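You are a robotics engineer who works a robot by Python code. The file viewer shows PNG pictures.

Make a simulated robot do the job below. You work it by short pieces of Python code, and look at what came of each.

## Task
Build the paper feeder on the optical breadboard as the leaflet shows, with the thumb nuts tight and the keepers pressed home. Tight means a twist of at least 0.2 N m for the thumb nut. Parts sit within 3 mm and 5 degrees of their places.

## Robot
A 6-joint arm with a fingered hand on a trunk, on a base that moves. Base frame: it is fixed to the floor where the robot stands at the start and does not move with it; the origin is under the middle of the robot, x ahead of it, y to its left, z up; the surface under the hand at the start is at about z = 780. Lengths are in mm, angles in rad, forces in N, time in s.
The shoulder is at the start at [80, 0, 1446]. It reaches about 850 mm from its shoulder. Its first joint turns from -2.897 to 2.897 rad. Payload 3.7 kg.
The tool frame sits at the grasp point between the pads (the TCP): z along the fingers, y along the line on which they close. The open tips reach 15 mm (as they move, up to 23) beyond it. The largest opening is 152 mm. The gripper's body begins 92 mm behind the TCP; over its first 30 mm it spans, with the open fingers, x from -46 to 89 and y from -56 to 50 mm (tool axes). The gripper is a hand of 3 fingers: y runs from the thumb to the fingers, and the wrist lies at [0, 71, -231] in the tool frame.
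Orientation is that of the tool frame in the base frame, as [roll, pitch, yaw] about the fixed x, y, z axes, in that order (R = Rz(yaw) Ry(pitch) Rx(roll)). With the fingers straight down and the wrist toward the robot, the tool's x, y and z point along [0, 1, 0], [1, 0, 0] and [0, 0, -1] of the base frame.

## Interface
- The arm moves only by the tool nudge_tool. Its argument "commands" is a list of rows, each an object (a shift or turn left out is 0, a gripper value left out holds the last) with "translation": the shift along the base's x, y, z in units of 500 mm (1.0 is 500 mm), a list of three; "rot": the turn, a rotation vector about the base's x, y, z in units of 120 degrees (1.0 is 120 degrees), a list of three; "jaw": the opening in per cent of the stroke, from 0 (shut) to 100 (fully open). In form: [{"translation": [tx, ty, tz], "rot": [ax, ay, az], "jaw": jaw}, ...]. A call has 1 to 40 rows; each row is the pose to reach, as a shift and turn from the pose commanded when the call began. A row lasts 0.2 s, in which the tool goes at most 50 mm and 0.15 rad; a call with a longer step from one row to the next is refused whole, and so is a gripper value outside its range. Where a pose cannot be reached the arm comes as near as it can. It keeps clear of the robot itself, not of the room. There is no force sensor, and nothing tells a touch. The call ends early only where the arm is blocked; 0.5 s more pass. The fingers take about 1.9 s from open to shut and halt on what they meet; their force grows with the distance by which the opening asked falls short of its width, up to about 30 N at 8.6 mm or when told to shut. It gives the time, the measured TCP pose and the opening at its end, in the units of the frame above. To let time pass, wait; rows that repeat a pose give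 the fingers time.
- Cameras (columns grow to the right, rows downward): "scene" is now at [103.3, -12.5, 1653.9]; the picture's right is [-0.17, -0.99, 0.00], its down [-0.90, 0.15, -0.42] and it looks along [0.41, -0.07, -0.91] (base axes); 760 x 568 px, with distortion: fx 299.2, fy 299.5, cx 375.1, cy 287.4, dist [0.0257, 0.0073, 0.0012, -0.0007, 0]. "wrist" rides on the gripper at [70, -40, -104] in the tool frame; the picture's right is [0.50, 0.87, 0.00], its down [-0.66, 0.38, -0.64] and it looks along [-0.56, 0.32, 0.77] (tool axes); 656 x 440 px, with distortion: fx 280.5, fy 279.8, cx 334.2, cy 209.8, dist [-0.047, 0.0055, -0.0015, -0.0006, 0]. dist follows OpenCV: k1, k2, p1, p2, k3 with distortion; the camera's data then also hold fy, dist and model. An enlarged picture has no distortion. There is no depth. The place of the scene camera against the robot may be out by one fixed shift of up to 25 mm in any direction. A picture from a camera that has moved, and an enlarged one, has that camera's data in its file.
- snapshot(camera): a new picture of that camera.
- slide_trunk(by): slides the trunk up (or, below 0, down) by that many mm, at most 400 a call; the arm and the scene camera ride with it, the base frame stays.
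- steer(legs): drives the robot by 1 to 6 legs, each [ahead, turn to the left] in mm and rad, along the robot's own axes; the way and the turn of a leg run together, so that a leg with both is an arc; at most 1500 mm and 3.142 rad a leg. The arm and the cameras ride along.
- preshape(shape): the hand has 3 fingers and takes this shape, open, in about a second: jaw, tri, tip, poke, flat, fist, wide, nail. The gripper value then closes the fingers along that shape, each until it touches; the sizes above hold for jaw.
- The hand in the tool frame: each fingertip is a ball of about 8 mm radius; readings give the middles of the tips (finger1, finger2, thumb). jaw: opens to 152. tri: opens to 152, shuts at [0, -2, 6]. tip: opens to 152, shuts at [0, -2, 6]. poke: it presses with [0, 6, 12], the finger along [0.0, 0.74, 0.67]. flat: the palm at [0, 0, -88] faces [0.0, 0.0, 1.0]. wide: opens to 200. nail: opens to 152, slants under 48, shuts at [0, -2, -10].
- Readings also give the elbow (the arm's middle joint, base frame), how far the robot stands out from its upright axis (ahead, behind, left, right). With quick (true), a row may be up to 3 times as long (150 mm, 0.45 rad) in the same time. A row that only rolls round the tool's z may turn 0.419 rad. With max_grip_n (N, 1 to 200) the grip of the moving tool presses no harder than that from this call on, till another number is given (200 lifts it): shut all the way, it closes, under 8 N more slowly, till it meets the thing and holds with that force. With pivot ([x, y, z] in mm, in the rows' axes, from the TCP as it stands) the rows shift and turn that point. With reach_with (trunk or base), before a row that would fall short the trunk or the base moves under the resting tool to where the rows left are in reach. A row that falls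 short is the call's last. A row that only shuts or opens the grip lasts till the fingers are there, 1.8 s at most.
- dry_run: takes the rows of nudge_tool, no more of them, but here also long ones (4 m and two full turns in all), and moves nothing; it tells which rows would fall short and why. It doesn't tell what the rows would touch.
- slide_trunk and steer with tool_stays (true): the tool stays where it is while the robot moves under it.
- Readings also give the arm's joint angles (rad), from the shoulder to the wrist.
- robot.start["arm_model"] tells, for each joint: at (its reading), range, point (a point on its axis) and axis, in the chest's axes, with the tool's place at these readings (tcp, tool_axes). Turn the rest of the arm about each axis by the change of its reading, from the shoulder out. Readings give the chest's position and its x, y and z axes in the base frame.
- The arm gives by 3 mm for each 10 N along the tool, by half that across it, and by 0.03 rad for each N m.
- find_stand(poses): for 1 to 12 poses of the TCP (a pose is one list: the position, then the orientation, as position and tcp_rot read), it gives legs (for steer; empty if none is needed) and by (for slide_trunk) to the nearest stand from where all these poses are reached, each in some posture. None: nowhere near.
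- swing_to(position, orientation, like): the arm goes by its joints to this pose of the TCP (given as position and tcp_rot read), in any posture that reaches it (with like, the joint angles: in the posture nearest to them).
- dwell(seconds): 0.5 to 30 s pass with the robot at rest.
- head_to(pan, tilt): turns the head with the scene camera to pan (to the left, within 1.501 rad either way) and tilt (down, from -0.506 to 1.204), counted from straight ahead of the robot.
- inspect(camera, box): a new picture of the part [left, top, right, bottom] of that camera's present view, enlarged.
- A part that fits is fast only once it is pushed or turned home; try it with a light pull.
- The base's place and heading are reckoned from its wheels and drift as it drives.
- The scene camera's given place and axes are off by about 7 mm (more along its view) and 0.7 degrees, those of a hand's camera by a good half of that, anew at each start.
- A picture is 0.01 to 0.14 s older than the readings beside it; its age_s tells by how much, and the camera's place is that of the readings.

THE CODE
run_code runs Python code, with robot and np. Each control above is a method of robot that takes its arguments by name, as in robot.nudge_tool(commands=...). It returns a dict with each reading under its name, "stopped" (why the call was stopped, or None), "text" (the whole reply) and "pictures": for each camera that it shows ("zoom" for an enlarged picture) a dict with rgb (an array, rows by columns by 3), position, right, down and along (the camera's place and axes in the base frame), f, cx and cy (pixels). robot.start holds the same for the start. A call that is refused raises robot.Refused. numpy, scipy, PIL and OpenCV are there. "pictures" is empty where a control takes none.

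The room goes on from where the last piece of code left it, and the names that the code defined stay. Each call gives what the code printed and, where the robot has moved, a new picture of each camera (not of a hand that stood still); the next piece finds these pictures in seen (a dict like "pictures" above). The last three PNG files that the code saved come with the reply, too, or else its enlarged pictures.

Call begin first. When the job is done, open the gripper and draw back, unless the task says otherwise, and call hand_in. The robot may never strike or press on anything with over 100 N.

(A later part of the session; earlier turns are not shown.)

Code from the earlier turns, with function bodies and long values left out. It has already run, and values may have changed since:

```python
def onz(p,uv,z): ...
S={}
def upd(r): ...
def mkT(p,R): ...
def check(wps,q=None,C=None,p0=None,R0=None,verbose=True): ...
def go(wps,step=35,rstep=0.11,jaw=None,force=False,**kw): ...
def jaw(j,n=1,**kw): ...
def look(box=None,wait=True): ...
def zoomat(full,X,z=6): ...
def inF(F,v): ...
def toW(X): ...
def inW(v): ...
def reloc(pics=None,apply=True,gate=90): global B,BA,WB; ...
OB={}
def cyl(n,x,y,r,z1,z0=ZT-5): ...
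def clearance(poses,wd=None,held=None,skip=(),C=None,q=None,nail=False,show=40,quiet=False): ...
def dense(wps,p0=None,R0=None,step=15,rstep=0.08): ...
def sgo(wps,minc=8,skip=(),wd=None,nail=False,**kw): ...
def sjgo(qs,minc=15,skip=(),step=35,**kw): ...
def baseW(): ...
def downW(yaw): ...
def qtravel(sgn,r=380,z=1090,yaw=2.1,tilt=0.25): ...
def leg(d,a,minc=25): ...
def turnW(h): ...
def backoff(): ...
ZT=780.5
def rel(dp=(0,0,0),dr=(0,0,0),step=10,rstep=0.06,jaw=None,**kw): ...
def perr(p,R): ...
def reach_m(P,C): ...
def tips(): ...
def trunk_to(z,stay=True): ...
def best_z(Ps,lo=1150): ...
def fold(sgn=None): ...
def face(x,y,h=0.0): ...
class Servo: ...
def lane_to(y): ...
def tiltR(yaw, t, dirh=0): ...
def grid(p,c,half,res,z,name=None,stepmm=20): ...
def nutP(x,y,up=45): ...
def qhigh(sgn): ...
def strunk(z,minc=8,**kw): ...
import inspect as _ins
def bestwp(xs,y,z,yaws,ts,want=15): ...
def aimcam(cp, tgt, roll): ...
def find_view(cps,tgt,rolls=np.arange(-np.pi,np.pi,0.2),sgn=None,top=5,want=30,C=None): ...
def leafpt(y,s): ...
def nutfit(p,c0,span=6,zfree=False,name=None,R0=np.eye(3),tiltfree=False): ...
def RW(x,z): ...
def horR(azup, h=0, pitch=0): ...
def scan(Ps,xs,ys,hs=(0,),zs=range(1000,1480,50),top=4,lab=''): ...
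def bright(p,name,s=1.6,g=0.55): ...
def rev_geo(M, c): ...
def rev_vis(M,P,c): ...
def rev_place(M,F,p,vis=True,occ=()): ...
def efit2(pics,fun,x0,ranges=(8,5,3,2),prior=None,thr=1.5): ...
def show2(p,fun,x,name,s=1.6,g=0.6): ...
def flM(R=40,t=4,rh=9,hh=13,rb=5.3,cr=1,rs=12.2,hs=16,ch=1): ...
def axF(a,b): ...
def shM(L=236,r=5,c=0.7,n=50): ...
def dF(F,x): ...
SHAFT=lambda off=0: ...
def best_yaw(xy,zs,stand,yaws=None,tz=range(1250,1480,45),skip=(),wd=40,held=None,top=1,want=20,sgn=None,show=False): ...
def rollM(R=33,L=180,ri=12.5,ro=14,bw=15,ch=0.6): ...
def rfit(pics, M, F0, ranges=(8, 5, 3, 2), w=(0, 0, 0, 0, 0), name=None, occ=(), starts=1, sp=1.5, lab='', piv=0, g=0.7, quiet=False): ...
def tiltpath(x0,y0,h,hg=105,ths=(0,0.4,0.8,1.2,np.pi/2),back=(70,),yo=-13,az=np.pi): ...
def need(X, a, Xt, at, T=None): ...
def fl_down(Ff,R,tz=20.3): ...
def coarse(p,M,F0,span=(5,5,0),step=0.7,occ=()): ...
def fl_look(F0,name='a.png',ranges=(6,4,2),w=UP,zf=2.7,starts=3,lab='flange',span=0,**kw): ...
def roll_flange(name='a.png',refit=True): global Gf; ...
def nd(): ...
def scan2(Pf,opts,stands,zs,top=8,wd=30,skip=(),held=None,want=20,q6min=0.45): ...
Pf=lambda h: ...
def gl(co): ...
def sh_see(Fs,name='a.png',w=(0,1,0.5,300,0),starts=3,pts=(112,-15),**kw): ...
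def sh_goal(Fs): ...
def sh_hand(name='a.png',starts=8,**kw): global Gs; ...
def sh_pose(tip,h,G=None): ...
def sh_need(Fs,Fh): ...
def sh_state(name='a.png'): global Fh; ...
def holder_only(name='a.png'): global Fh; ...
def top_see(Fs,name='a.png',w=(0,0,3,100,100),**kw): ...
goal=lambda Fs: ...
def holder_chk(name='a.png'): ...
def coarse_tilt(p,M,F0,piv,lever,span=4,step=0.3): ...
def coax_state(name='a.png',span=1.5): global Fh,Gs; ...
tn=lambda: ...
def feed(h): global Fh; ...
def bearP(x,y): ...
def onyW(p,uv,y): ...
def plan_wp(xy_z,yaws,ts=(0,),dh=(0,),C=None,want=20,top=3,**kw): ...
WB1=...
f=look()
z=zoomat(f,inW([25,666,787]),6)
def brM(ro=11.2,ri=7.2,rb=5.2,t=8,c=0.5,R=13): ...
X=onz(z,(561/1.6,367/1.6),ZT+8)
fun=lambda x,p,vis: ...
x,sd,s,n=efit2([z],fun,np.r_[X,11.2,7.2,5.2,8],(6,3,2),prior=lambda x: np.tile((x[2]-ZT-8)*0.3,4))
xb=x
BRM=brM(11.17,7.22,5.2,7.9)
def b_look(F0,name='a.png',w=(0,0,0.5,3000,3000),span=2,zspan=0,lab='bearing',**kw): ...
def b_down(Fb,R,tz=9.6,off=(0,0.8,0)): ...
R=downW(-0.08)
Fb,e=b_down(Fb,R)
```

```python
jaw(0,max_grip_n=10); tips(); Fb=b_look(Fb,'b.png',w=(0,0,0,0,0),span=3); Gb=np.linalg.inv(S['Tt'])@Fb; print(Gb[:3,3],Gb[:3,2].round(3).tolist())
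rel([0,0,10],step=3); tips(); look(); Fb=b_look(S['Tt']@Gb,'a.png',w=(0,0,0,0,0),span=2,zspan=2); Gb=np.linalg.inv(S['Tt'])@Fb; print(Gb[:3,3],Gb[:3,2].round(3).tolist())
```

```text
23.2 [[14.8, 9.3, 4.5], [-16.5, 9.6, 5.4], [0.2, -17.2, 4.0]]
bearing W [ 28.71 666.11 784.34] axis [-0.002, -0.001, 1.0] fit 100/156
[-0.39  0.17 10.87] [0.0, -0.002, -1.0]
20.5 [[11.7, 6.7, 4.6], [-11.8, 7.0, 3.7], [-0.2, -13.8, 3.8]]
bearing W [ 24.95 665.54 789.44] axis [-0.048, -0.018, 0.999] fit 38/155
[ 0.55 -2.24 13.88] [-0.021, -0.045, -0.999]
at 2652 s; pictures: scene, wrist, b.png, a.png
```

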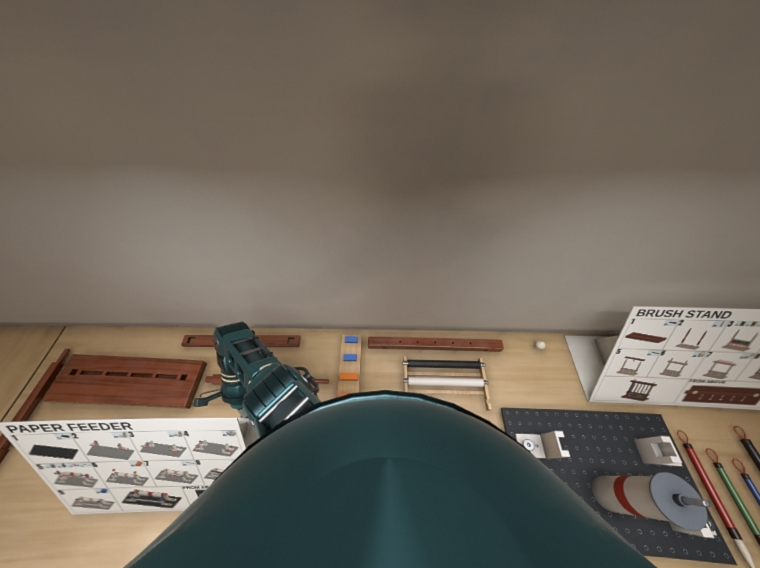

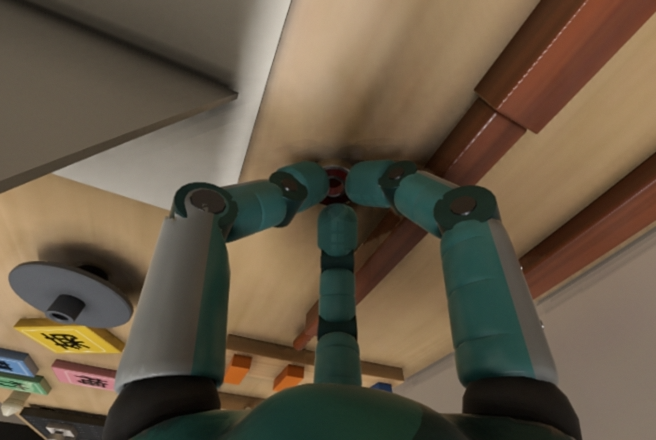

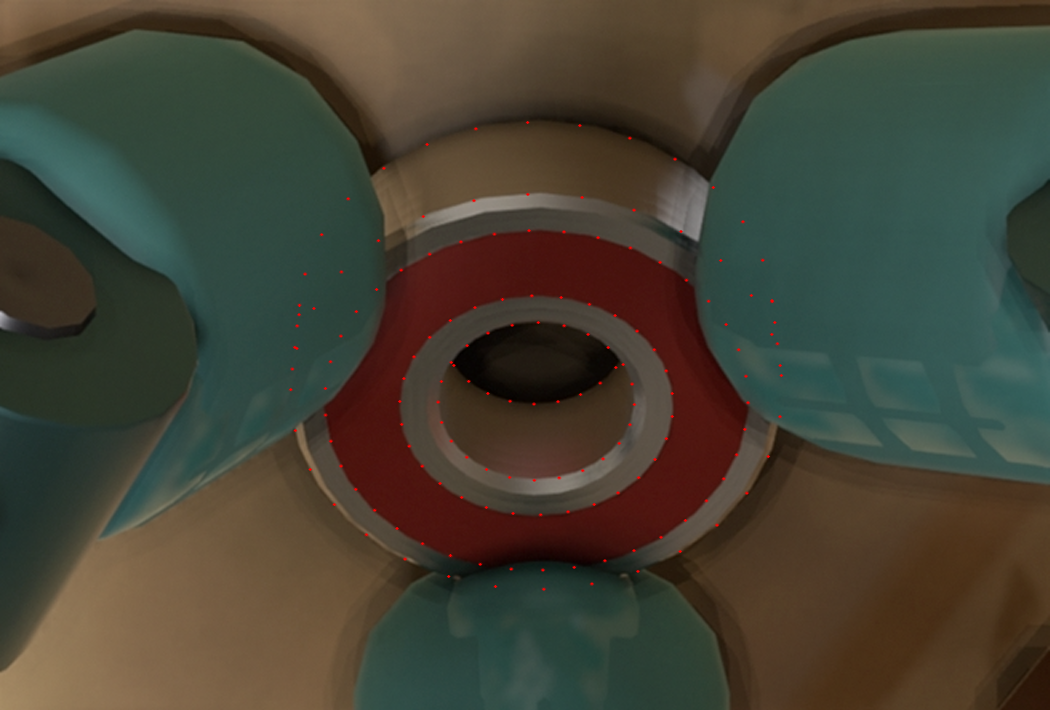

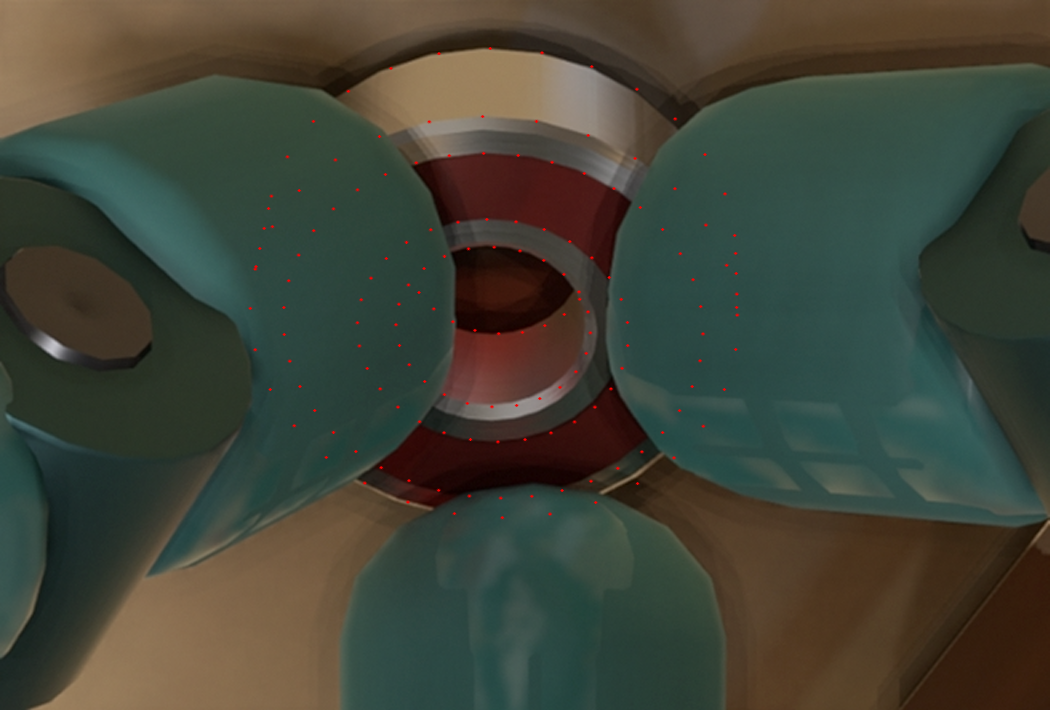

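```python
rel([0,0,-2.5],step=1.5); z0=S['p'][2]
wps=[(inW([15,625,z0]),downW(-0.15)),(inW([5,565,z0]),downW(-0.9))]
check(wps); sgo(wps,minc=-3,skip=['table','bear1'],step=10,rstep=0.06); tips()
f=look(); z=zoomat(f,inF(S['Tt'],Gb[:3,3]),5); bright(z,'a.png',g=0.9)
```

```text
wp [622. 152. 800.] q [-0.77  0.34  0.97  0.55 -1.74  0.91] marg 0.26 elbow [ 491.  -13. 1131.] wrist [ 689.  130. 1031.]
wp [602.  94. 800.] q [-0.61  0.02  1.42  0.7  -1.5   1.45] marg 0.27 elbow [ 408.  -81. 1101.] wrist [ 637.   32. 1031.]
margin 0.26 jump 0.15
clear: post1 11(f11@0), leaf1b 12(th0@8), gus0 19(th2@0), leaf1 27(fore@0), post1b 34(f11@0)
20.5 [[11.7, 6.7, 4.6], [-11.8, 7.0, 3.7], [-0.2, -13.8, 3.8]]
at 2658 s; pictures: scene, wrist, a.png
```

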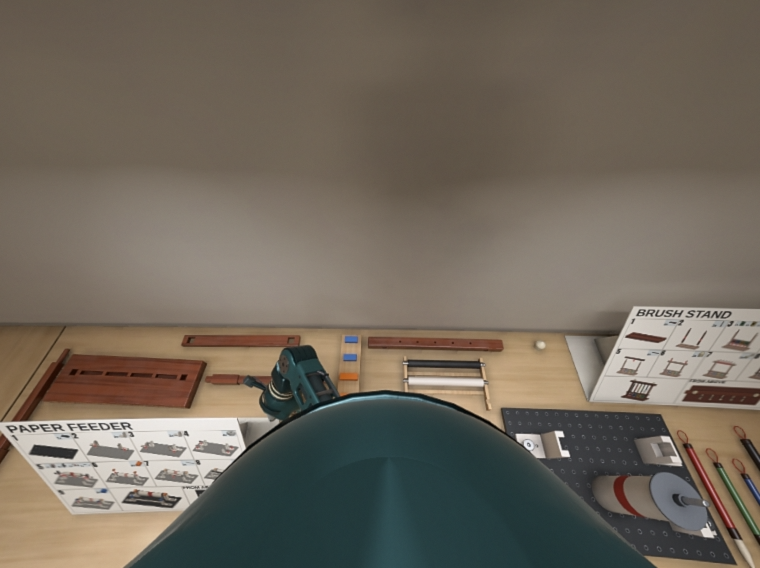

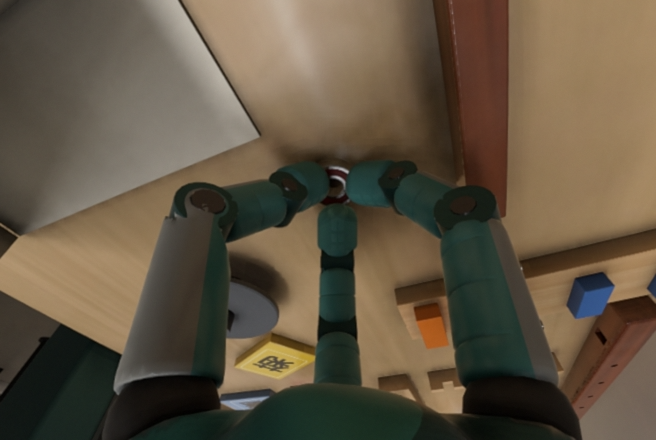

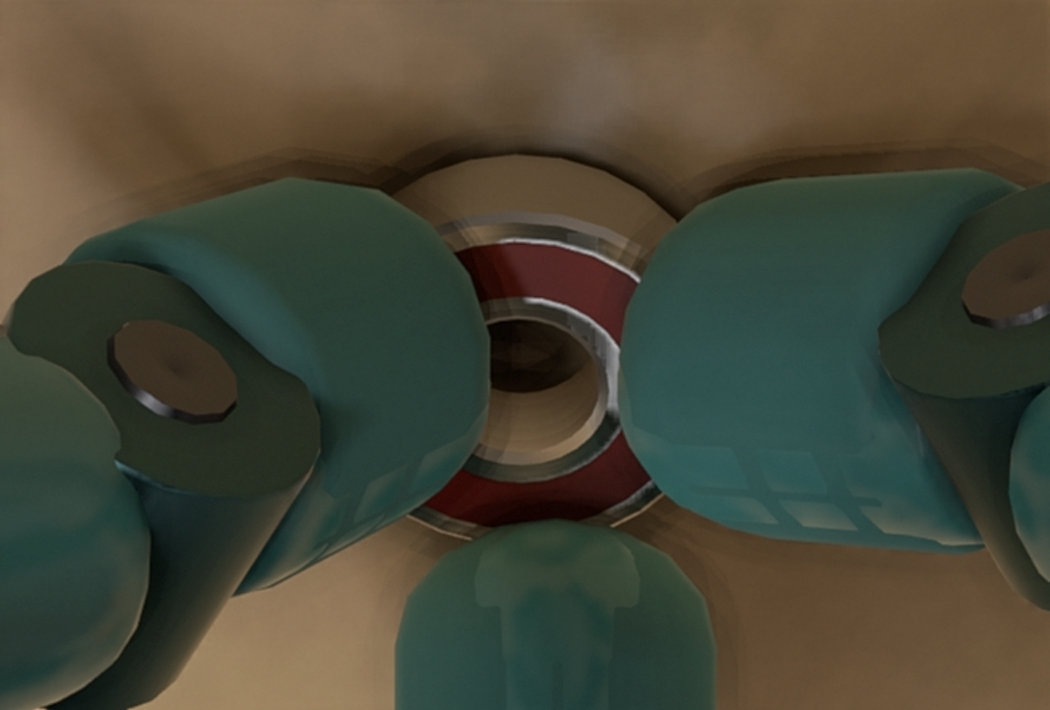

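```python
f=look(); Fb=b_look(S['Tt']@Gb,None,w=(0,0,0,0,0),span=1,zspan=1); dz=ZT+4.3-Fb[2,3]; print(dz); rel([0,0,min(dz,0)],step=1.5); jaw(26); rel([0,0,30],step=8)
Fb=b_look(mkT(np.r_[Fb[:2,3],ZT+4],np.eye(3)),span=4); cyl('bear1',*toW(Fb[:3,3])[:2],13,ZT+8)
wps=[(inW([60,540,900]),downW(-1.3))]; sgo(wps); c=clearance([(S['p'],S['R'])],wd=152,show=60)
if c>15: upd(robot.preshape(shape='nail')); jaw(25); tips(); print(S['r']['shape'])
```

```text
bearing W [  2.57 566.15 785.61] axis [0.0, 0.014, 1.0] fit 58/155
-0.8088223547670168
bearing W [  2.26 566.09 783.7 ] axis [0.0, 0.0, 1.0] fit 134/157
clear: post1 29(f10@0), bear1 37(th0@0)
clear: 
38.2 [[22.7, 12.6, -10.5], [-23.0, 12.3, -10.3], [0.5, -26.9, -10.3]]
nail
at 2668 s; pictures: scene, wrist, a.png
```

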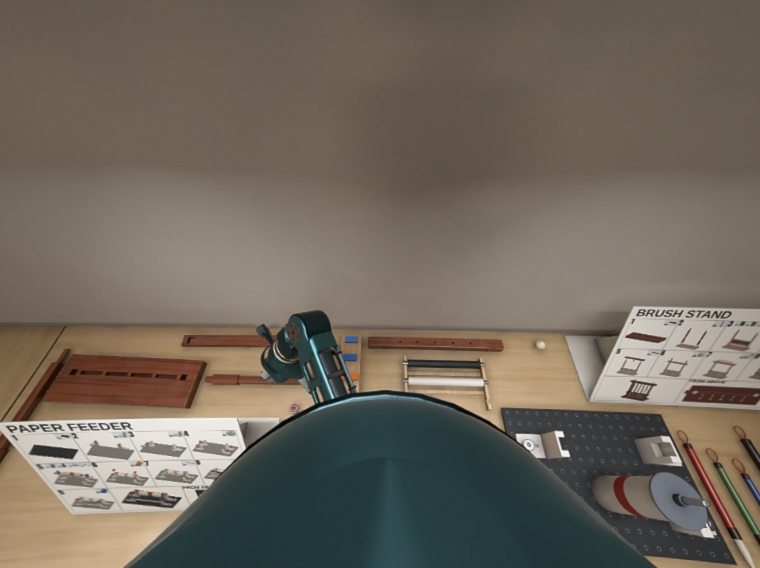

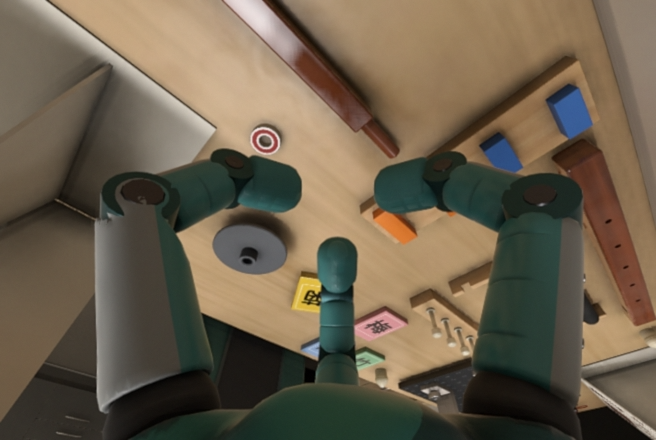

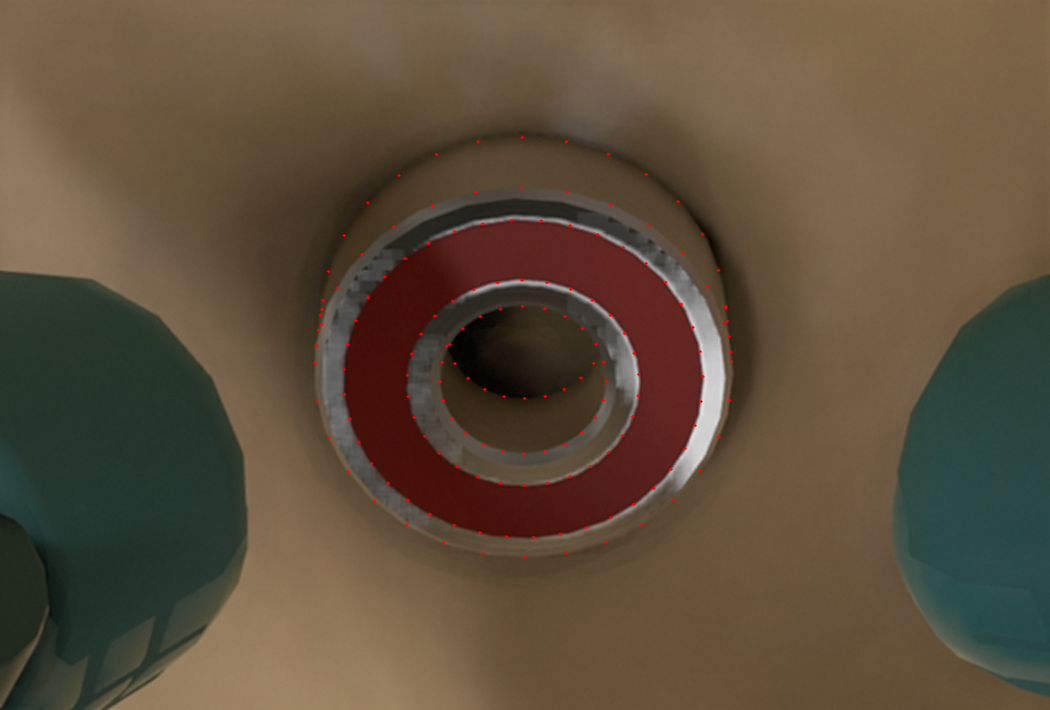

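```python
R=downW(-0.9); c=Fb[:3,3]
sgo([(c+[0,0,60],R),(c+[0,0,25],R)],nail=True,skip=['table','bear1'],minc=5)
clearance([(c+[0,0,-6],R)],nail=True,skip=['table','bear1'])
G=lambda F: F[:3,3]-R@np.array([0,0.5,0])
sv=Servo(); Fb=b_look(Fb); sv.see(*perr(G(Fb),R)); sv.move([0,0,10],step=5); Fb=b_look(Fb); sv.see(*perr(G(Fb),R))
for h in (2,-1,-3,-5,-7):
    sv.move([0,0,h],step=2); Fb=b_look(Fb,quiet=True); e=-perr(G(Fb),R)[0]; print('cmd',h,'is',e,S['r']['fingertips'])
    if e[2]>h+1.3: break
```

```text
clear: post1 16(f11@8), leaf1b 30(th0@8)
clear: post1 -5(f11@0), leaf1b -0(th0@0), fl1 37(f22@0)
bearing W [  2.44 566.31 783.9 ] axis [0.0, 0.0, 1.0] fit 130/156
bearing W [  1.93 566.03 783.97] axis [0.0, 0.0, 1.0] fit 133/156
cmd 2 is [-0.57  1.05  2.16] [[22.7, 12.6, -10.5], [-23.0, 12.3, -10.3], [0.5, -26.9, -10.3]]
cmd -1 is [ 0.83 -0.06 -1.76] [[22.7, 12.6, -10.5], [-23.0, 12.3, -10.3], [0.5, -26.9, -10.3]]
cmd -3 is [ 0.77 -0.53 -3.03] [[22.7, 12.6, -10.5], [-23.0, 12.3, -10.3], [0.5, -26.9, -10.3]]
cmd -5 is [ 0.74 -0.5  -5.8 ] [[22.7, 12.6, -10.5], [-23.0, 12.3, -10.3], [0.5, -26.9, -10.3]]
cmd -7 is [ 0.78  0.34 -6.45] [[22.7, 12.6, -10.5], [-23.0, 12.3, -10.3], [0.5, -26.9, -10.3]]
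at 2678 s; pictures: scene, wrist, a.png
```

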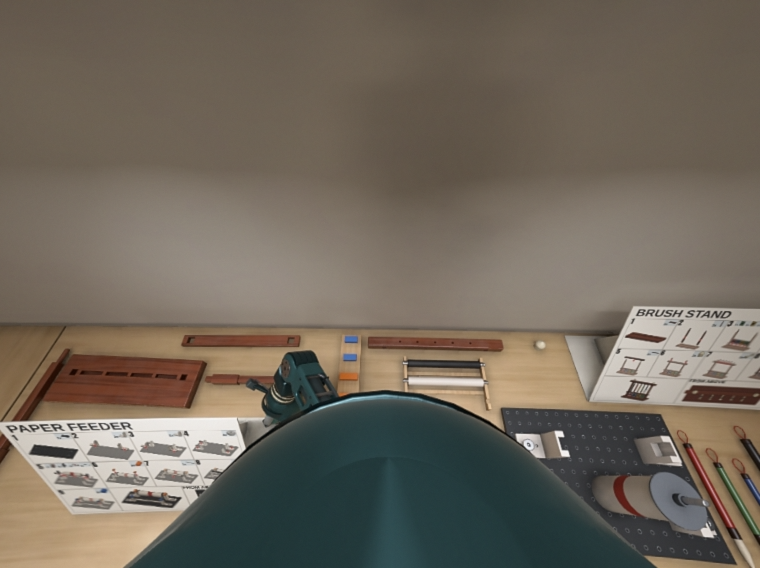

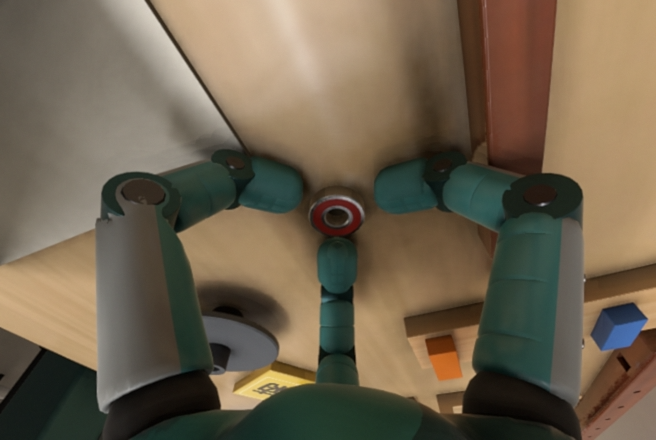

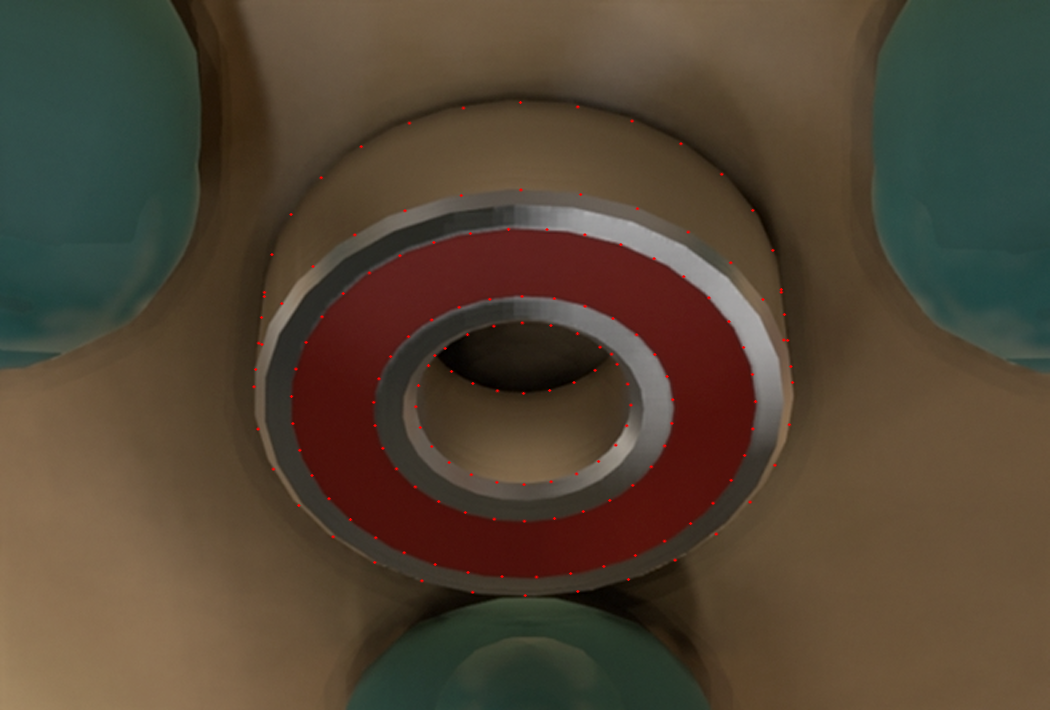

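```python
rel([0,0,12],step=4); R=downW(-0.42); c=Fb[:3,3]
clearance([(c+[0,0,-7.5],R)],nail=True,skip=['table','bear1']); check([(c+[0,0,6],R),(c+[0,0,-8],R)])
go([(c+[0,0,6],R)],rstep=0.1); sv=Servo(); Fb=b_look(Fb); sv.see(*perr(G(Fb),R)); sv.move([0,0,0],step=3); Fb=b_look(Fb); sv.see(*perr(G(Fb),R))
for h in (-6,-7.5,-9):
    sv.move([0,0,h],step=2); Fb=b_look(Fb,quiet=True); e=-perr(G(Fb),R)[0]; print('cmd',h,'is',e,S['r']['fingertips'])
    if e[2]>h+1.2: break
```

```text
clear: post1 3(f11@0), leaf1b 7(th1@0), krack 38(f22@0)
wp [600.  96. 790.] q [-0.64  0.12  1.25  0.61 -1.71  1.06] marg 0.29 elbow [ 440.  -62. 1107.] wrist [ 659.   57. 1021.]
wp [600.  96. 776.] q [-0.64  0.14  1.16  0.61 -1.66  1.03] marg 0.34 elbow [ 445.  -59. 1109.] wrist [ 659.   57. 1007.]
margin 0.29 jump 0.08
bearing W [  2.23 566.29 783.94] axis [0.0, 0.0, 1.0] fit 136/155
bearing W [  2.18 566.39 783.84] axis [0.0, 0.0, 1.0] fit 136/155
cmd -6 is [ 0.46  0.02 -5.8 ] [[24.3, 12.9, -10.5], [-22.9, 13.6, -9.9], [0.5, -26.9, -10.3]]
cmd -7.5 is [ 0.46  0.04 -5.88] [[22.6, 14.7, -10.4], [-22.9, 13.6, -9.9], [0.5, -26.9, -10.3]]
at 2684 s; pictures: scene, wrist, a.png
```

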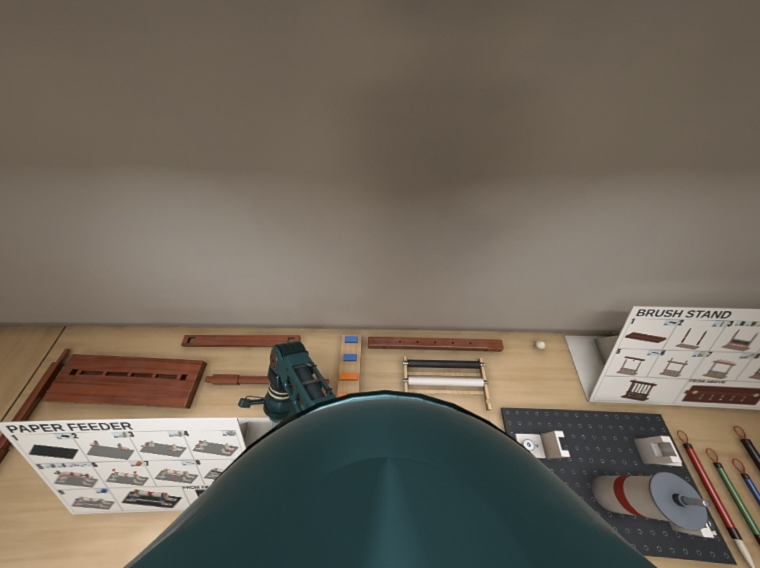

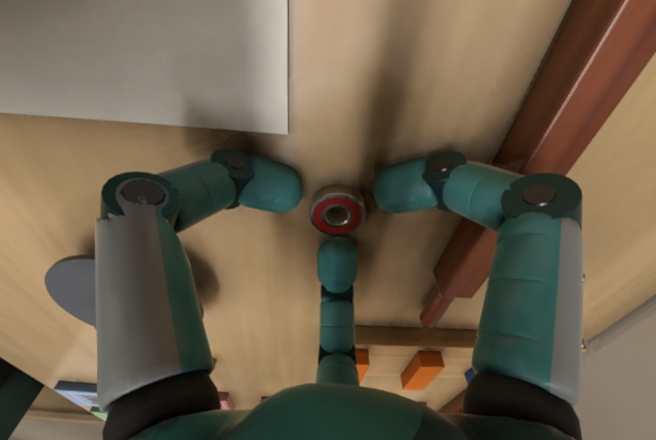

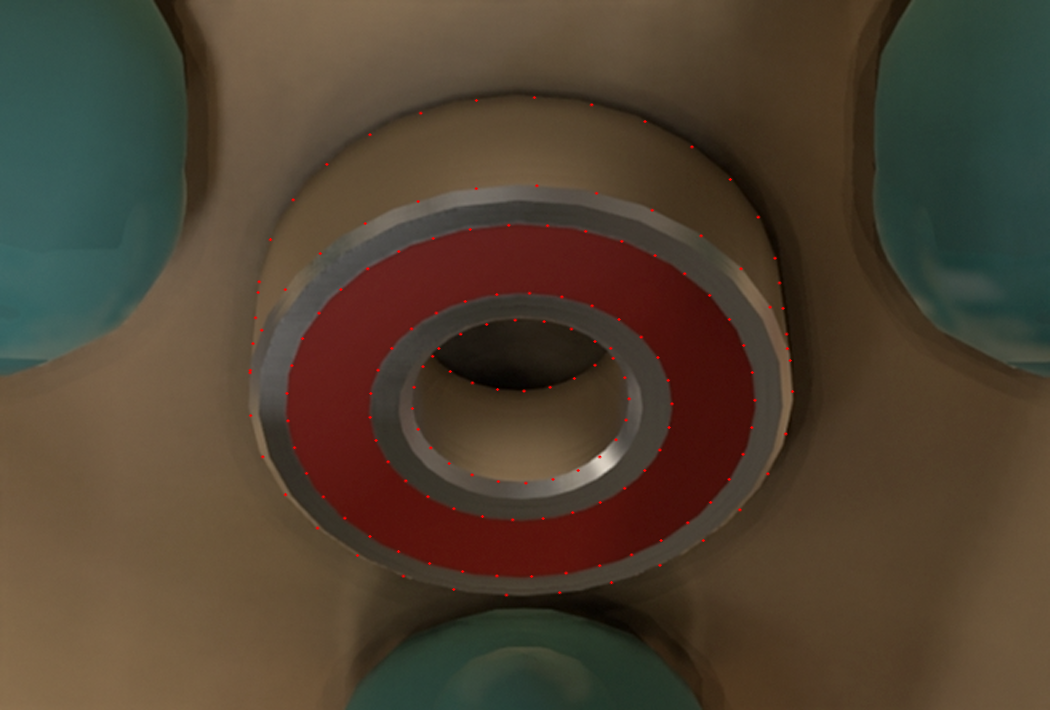

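```python
r=jaw(0,max_grip_n=5); tips()
f=look(); bright(zoomat(f,Fb[:3,3],4),'a.png')
rel([0,0,24],step=8); tips()
F0=Fb.copy(); F0[:3,3]+=[0,0,22.4]
Fb1=b_look(F0,'b.png',w=(0,0,0,0,0),zspan=3)
print('in tool',(np.linalg.inv(S['Tt'])@Fb1).round(3))
```

```text
23.7 [[15.5, 9.1, -10.1], [-15.9, 8.2, -9.4], [-0.9, -20.2, -10.8]]
23.6 [[15.5, 9.1, -10.1], [-15.9, 8.2, -9.4], [-0.9, -20.2, -10.8]]
bearing W [  3.12 567.19 806.37] axis [-0.006, -0.001, 1.0] fit 96/155
in tool [[ 0.55  0.83 -0.   -0.19]
 [ 0.83 -0.55  0.   -0.6 ]
 [-0.   -0.   -1.   -6.84]
 [ 0.    0.    0.    1.  ]]
at 2688 s; pictures: scene, wrist, a.png, b.png
```

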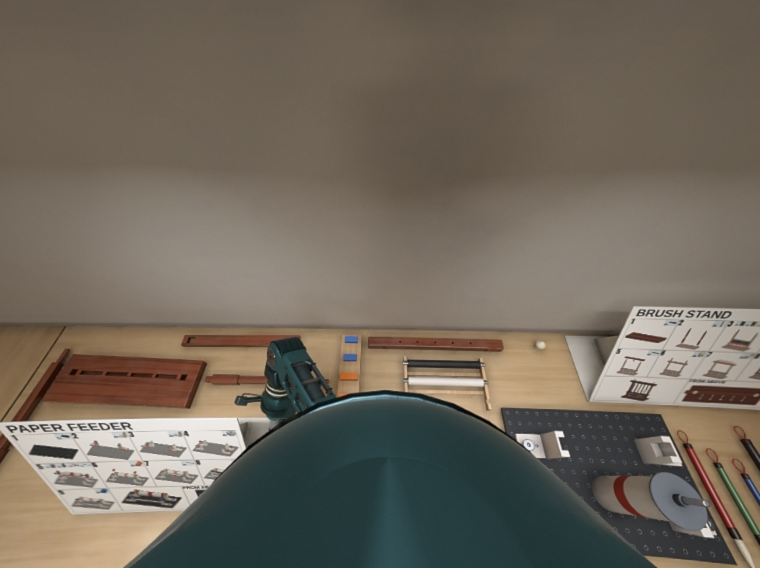

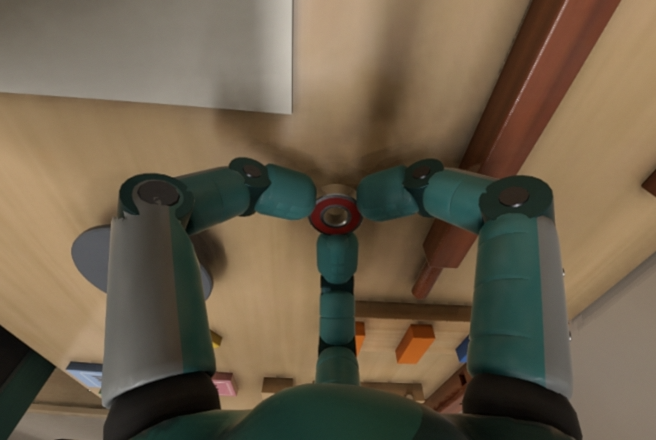

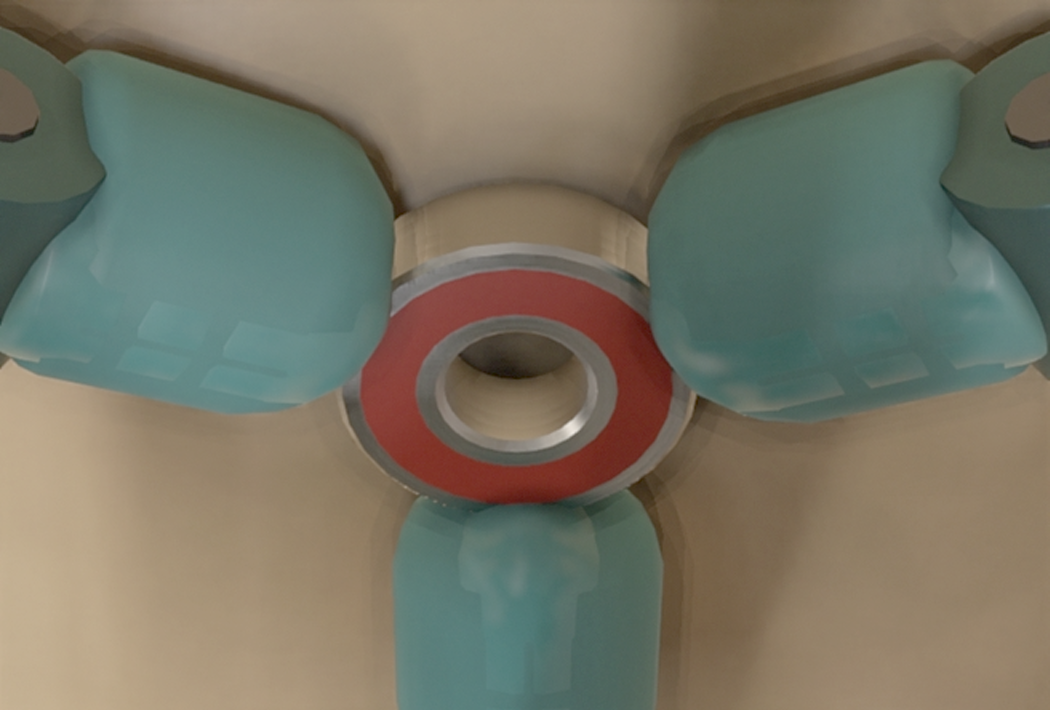

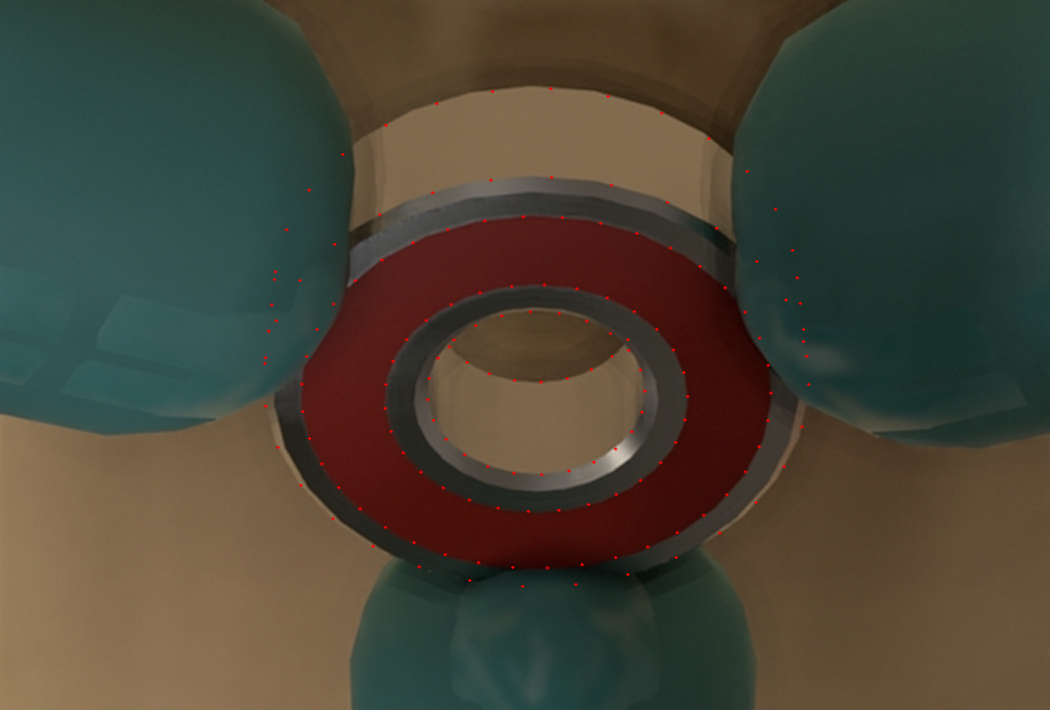

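```python
HB=np.linalg.inv(S['Tt'])@Fb1
OB.pop('bear1',None)
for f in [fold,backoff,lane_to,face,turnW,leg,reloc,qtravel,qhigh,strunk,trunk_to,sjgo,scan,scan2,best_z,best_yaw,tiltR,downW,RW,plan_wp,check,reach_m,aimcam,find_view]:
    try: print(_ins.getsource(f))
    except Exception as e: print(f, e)
print(list(OB))
```

```text
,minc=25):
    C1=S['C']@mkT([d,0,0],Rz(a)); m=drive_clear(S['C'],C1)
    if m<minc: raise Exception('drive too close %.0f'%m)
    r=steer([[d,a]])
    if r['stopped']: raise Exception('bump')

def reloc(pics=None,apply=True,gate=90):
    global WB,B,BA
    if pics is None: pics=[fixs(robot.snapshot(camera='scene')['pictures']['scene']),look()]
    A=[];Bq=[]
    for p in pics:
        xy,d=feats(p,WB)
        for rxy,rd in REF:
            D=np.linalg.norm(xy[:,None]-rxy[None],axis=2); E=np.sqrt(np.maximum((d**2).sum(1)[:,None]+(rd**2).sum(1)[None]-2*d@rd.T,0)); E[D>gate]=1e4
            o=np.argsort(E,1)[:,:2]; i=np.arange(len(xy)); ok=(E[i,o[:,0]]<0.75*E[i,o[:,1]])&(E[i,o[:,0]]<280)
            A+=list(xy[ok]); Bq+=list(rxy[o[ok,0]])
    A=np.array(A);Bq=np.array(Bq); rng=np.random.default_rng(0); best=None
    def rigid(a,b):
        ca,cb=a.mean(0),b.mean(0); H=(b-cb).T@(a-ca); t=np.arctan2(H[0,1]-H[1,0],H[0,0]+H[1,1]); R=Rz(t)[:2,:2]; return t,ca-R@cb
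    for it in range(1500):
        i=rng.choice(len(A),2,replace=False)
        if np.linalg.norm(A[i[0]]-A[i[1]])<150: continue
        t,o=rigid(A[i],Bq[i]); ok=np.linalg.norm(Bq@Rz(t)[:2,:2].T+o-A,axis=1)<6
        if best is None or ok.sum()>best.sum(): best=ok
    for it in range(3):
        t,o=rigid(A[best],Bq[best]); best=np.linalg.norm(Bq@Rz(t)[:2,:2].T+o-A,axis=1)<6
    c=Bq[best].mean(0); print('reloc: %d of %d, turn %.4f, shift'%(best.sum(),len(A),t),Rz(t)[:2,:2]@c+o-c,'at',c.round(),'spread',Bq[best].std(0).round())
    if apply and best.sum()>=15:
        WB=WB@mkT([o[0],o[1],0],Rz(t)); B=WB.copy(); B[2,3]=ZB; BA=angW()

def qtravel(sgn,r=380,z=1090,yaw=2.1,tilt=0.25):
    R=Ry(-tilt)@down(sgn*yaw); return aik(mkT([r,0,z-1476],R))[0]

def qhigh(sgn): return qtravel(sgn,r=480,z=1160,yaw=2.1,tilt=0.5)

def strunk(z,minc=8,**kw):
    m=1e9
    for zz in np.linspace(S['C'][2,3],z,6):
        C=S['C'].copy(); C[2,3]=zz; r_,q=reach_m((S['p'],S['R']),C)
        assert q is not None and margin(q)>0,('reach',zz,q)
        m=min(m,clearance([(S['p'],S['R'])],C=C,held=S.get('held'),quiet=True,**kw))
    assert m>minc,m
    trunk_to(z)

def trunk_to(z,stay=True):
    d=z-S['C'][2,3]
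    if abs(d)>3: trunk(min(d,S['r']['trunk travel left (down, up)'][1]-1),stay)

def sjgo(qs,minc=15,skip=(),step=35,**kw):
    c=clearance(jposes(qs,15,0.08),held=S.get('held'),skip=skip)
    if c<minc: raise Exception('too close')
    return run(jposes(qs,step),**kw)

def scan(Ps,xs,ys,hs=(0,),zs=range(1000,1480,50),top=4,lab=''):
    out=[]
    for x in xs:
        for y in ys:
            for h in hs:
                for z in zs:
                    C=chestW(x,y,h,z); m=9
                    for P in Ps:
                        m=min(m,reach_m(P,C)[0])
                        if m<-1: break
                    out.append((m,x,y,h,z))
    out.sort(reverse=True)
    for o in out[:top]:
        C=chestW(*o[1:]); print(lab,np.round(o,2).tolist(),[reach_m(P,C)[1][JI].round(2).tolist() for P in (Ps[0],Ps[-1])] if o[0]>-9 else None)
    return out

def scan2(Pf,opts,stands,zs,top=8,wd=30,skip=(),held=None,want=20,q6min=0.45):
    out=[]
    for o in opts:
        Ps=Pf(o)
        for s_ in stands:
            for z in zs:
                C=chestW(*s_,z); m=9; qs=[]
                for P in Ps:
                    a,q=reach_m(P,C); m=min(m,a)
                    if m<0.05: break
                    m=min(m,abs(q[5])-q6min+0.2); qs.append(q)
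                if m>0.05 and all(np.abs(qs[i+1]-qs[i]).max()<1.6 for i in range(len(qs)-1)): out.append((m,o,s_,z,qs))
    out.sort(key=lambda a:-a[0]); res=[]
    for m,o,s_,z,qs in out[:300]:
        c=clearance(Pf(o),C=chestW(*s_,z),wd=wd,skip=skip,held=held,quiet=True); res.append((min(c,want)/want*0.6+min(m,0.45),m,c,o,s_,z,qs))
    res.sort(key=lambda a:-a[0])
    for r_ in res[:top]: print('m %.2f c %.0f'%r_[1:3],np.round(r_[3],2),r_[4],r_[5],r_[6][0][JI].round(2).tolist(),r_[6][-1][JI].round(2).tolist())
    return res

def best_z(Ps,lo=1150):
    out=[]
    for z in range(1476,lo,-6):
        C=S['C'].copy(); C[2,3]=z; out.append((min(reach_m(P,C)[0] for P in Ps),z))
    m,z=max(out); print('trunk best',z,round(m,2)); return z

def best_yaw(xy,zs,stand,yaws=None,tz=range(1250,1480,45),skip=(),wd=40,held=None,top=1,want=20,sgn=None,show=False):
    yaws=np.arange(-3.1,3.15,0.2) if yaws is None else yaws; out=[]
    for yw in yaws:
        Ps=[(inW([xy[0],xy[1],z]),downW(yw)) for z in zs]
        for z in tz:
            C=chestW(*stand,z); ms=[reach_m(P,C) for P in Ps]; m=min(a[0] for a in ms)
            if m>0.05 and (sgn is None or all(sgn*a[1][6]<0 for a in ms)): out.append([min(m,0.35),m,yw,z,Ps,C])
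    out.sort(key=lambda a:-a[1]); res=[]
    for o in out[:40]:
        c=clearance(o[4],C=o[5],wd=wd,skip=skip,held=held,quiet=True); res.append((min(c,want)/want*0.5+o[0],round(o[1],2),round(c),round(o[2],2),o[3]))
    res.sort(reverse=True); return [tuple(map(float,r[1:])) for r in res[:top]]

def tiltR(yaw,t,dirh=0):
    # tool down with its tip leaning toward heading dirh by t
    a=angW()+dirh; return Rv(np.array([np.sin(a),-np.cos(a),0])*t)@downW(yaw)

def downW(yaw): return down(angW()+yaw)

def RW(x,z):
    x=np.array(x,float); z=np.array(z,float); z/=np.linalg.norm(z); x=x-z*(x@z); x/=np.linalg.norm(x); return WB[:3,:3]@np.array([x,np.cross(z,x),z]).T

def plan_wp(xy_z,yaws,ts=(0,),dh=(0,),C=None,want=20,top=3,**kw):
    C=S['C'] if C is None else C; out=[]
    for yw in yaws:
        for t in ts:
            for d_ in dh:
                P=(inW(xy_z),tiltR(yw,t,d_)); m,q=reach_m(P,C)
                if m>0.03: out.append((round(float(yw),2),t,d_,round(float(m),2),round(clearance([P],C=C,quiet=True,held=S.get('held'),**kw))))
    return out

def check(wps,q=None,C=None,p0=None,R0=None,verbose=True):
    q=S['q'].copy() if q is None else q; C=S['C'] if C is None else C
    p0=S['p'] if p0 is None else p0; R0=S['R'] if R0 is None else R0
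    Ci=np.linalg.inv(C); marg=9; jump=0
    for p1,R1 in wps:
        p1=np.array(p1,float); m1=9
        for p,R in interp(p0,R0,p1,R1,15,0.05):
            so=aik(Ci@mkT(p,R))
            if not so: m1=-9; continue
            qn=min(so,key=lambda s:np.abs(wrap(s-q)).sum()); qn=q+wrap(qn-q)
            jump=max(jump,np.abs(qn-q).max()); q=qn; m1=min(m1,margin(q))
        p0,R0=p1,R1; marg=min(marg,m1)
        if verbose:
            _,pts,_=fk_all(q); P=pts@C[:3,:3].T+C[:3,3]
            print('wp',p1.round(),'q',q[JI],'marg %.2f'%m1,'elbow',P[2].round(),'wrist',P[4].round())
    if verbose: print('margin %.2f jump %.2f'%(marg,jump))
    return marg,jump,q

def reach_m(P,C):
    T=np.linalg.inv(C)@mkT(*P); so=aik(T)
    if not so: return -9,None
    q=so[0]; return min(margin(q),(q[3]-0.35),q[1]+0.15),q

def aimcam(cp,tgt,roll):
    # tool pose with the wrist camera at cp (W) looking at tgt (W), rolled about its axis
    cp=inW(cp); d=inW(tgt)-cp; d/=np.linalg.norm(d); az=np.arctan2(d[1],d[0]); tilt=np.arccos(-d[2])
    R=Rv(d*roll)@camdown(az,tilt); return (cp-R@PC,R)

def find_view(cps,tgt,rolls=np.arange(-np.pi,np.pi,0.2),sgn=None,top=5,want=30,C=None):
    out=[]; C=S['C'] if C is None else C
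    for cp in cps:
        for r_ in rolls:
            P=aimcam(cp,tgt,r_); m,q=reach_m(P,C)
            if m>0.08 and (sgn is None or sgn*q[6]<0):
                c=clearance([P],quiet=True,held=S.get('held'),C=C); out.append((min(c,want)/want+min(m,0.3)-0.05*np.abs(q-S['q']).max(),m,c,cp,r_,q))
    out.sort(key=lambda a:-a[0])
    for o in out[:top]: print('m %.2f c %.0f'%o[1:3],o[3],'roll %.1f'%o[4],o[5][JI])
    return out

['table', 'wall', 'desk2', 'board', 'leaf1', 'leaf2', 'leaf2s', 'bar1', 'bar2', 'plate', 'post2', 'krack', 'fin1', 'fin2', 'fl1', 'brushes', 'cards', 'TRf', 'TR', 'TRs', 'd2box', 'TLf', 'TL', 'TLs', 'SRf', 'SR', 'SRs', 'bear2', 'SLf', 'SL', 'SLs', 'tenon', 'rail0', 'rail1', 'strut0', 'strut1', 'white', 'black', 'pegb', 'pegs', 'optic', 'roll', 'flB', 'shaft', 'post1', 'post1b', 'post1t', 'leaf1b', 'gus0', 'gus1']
at 2688 s; pictures: none, as the robot has not moved
```

```python
print(baseW(), S['C'][2,3])
```

```text
[-270.82  335.34    0.01] 1441.4
at 2688 s; pictures: none, as the robot has not moved
```

```python
S['held']=np.array([[0,0,-7,14.]])
p=toW(S['p'])
wps=[(inW([p[0],p[1],840]),R),(inW([60,540,900]),downW(-1.3)),(inW([110,450,1030]),tiltR(-1.75,.1))]
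print(check(wps)[:2])
clearance(dense(wps),held=S['held'],nail=True)
```

```text
wp [602.  96. 840.] q [-0.64  0.09  1.48  0.64 -1.88  1.18] marg 0.13 elbow [ 431.  -67. 1105.] wrist [ 661.   57. 1071.]
wp [653.  61. 900.] q [-0.45  0.01  1.8   0.68 -1.64  1.88] marg 0.14 elbow [ 409.  -87. 1101.] wrist [ 660.  -10. 1131.]
wp [ 687.  -36. 1030.] q [-0.15  0.06  2.27  0.67 -1.88  2.24] marg 0.12 elbow [ 427.  -99. 1103.] wrist [ 641.  -99. 1258.]
margin 0.12 jump 0.07
(np.float64(0.12307820562113214), np.float64(0.0664489266179995))
clear: table 24(held@0), post1 27(f11@0), leaf1b 39(th0@0)
at 2688 s; pictures: none, as the robot has not moved
```

```python
sgo(wps,nail=True,step=20)
Fb1=b_look(S['Tt']@HB if False else mkT(S['p'],S['R'])@HB,'b.png',w=(0,0,0,0,0),zspan=2)
print('in tool',(np.linalg.inv(S['Tt'])@Fb1)[:3,2:].T.round(3))
```

```text
clear: table 24(held@0), post1 27(f11@0), leaf1b 39(th0@0)
bearing W [ 108.16  451.86 1035.15] axis [-0.091, 0.008, 0.996] fit 95/155
in tool [[ 0.   -0.01 -1.  ]
 [-0.35 -0.48 -6.74]]
at 2692 s; pictures: scene, wrist, b.png
```

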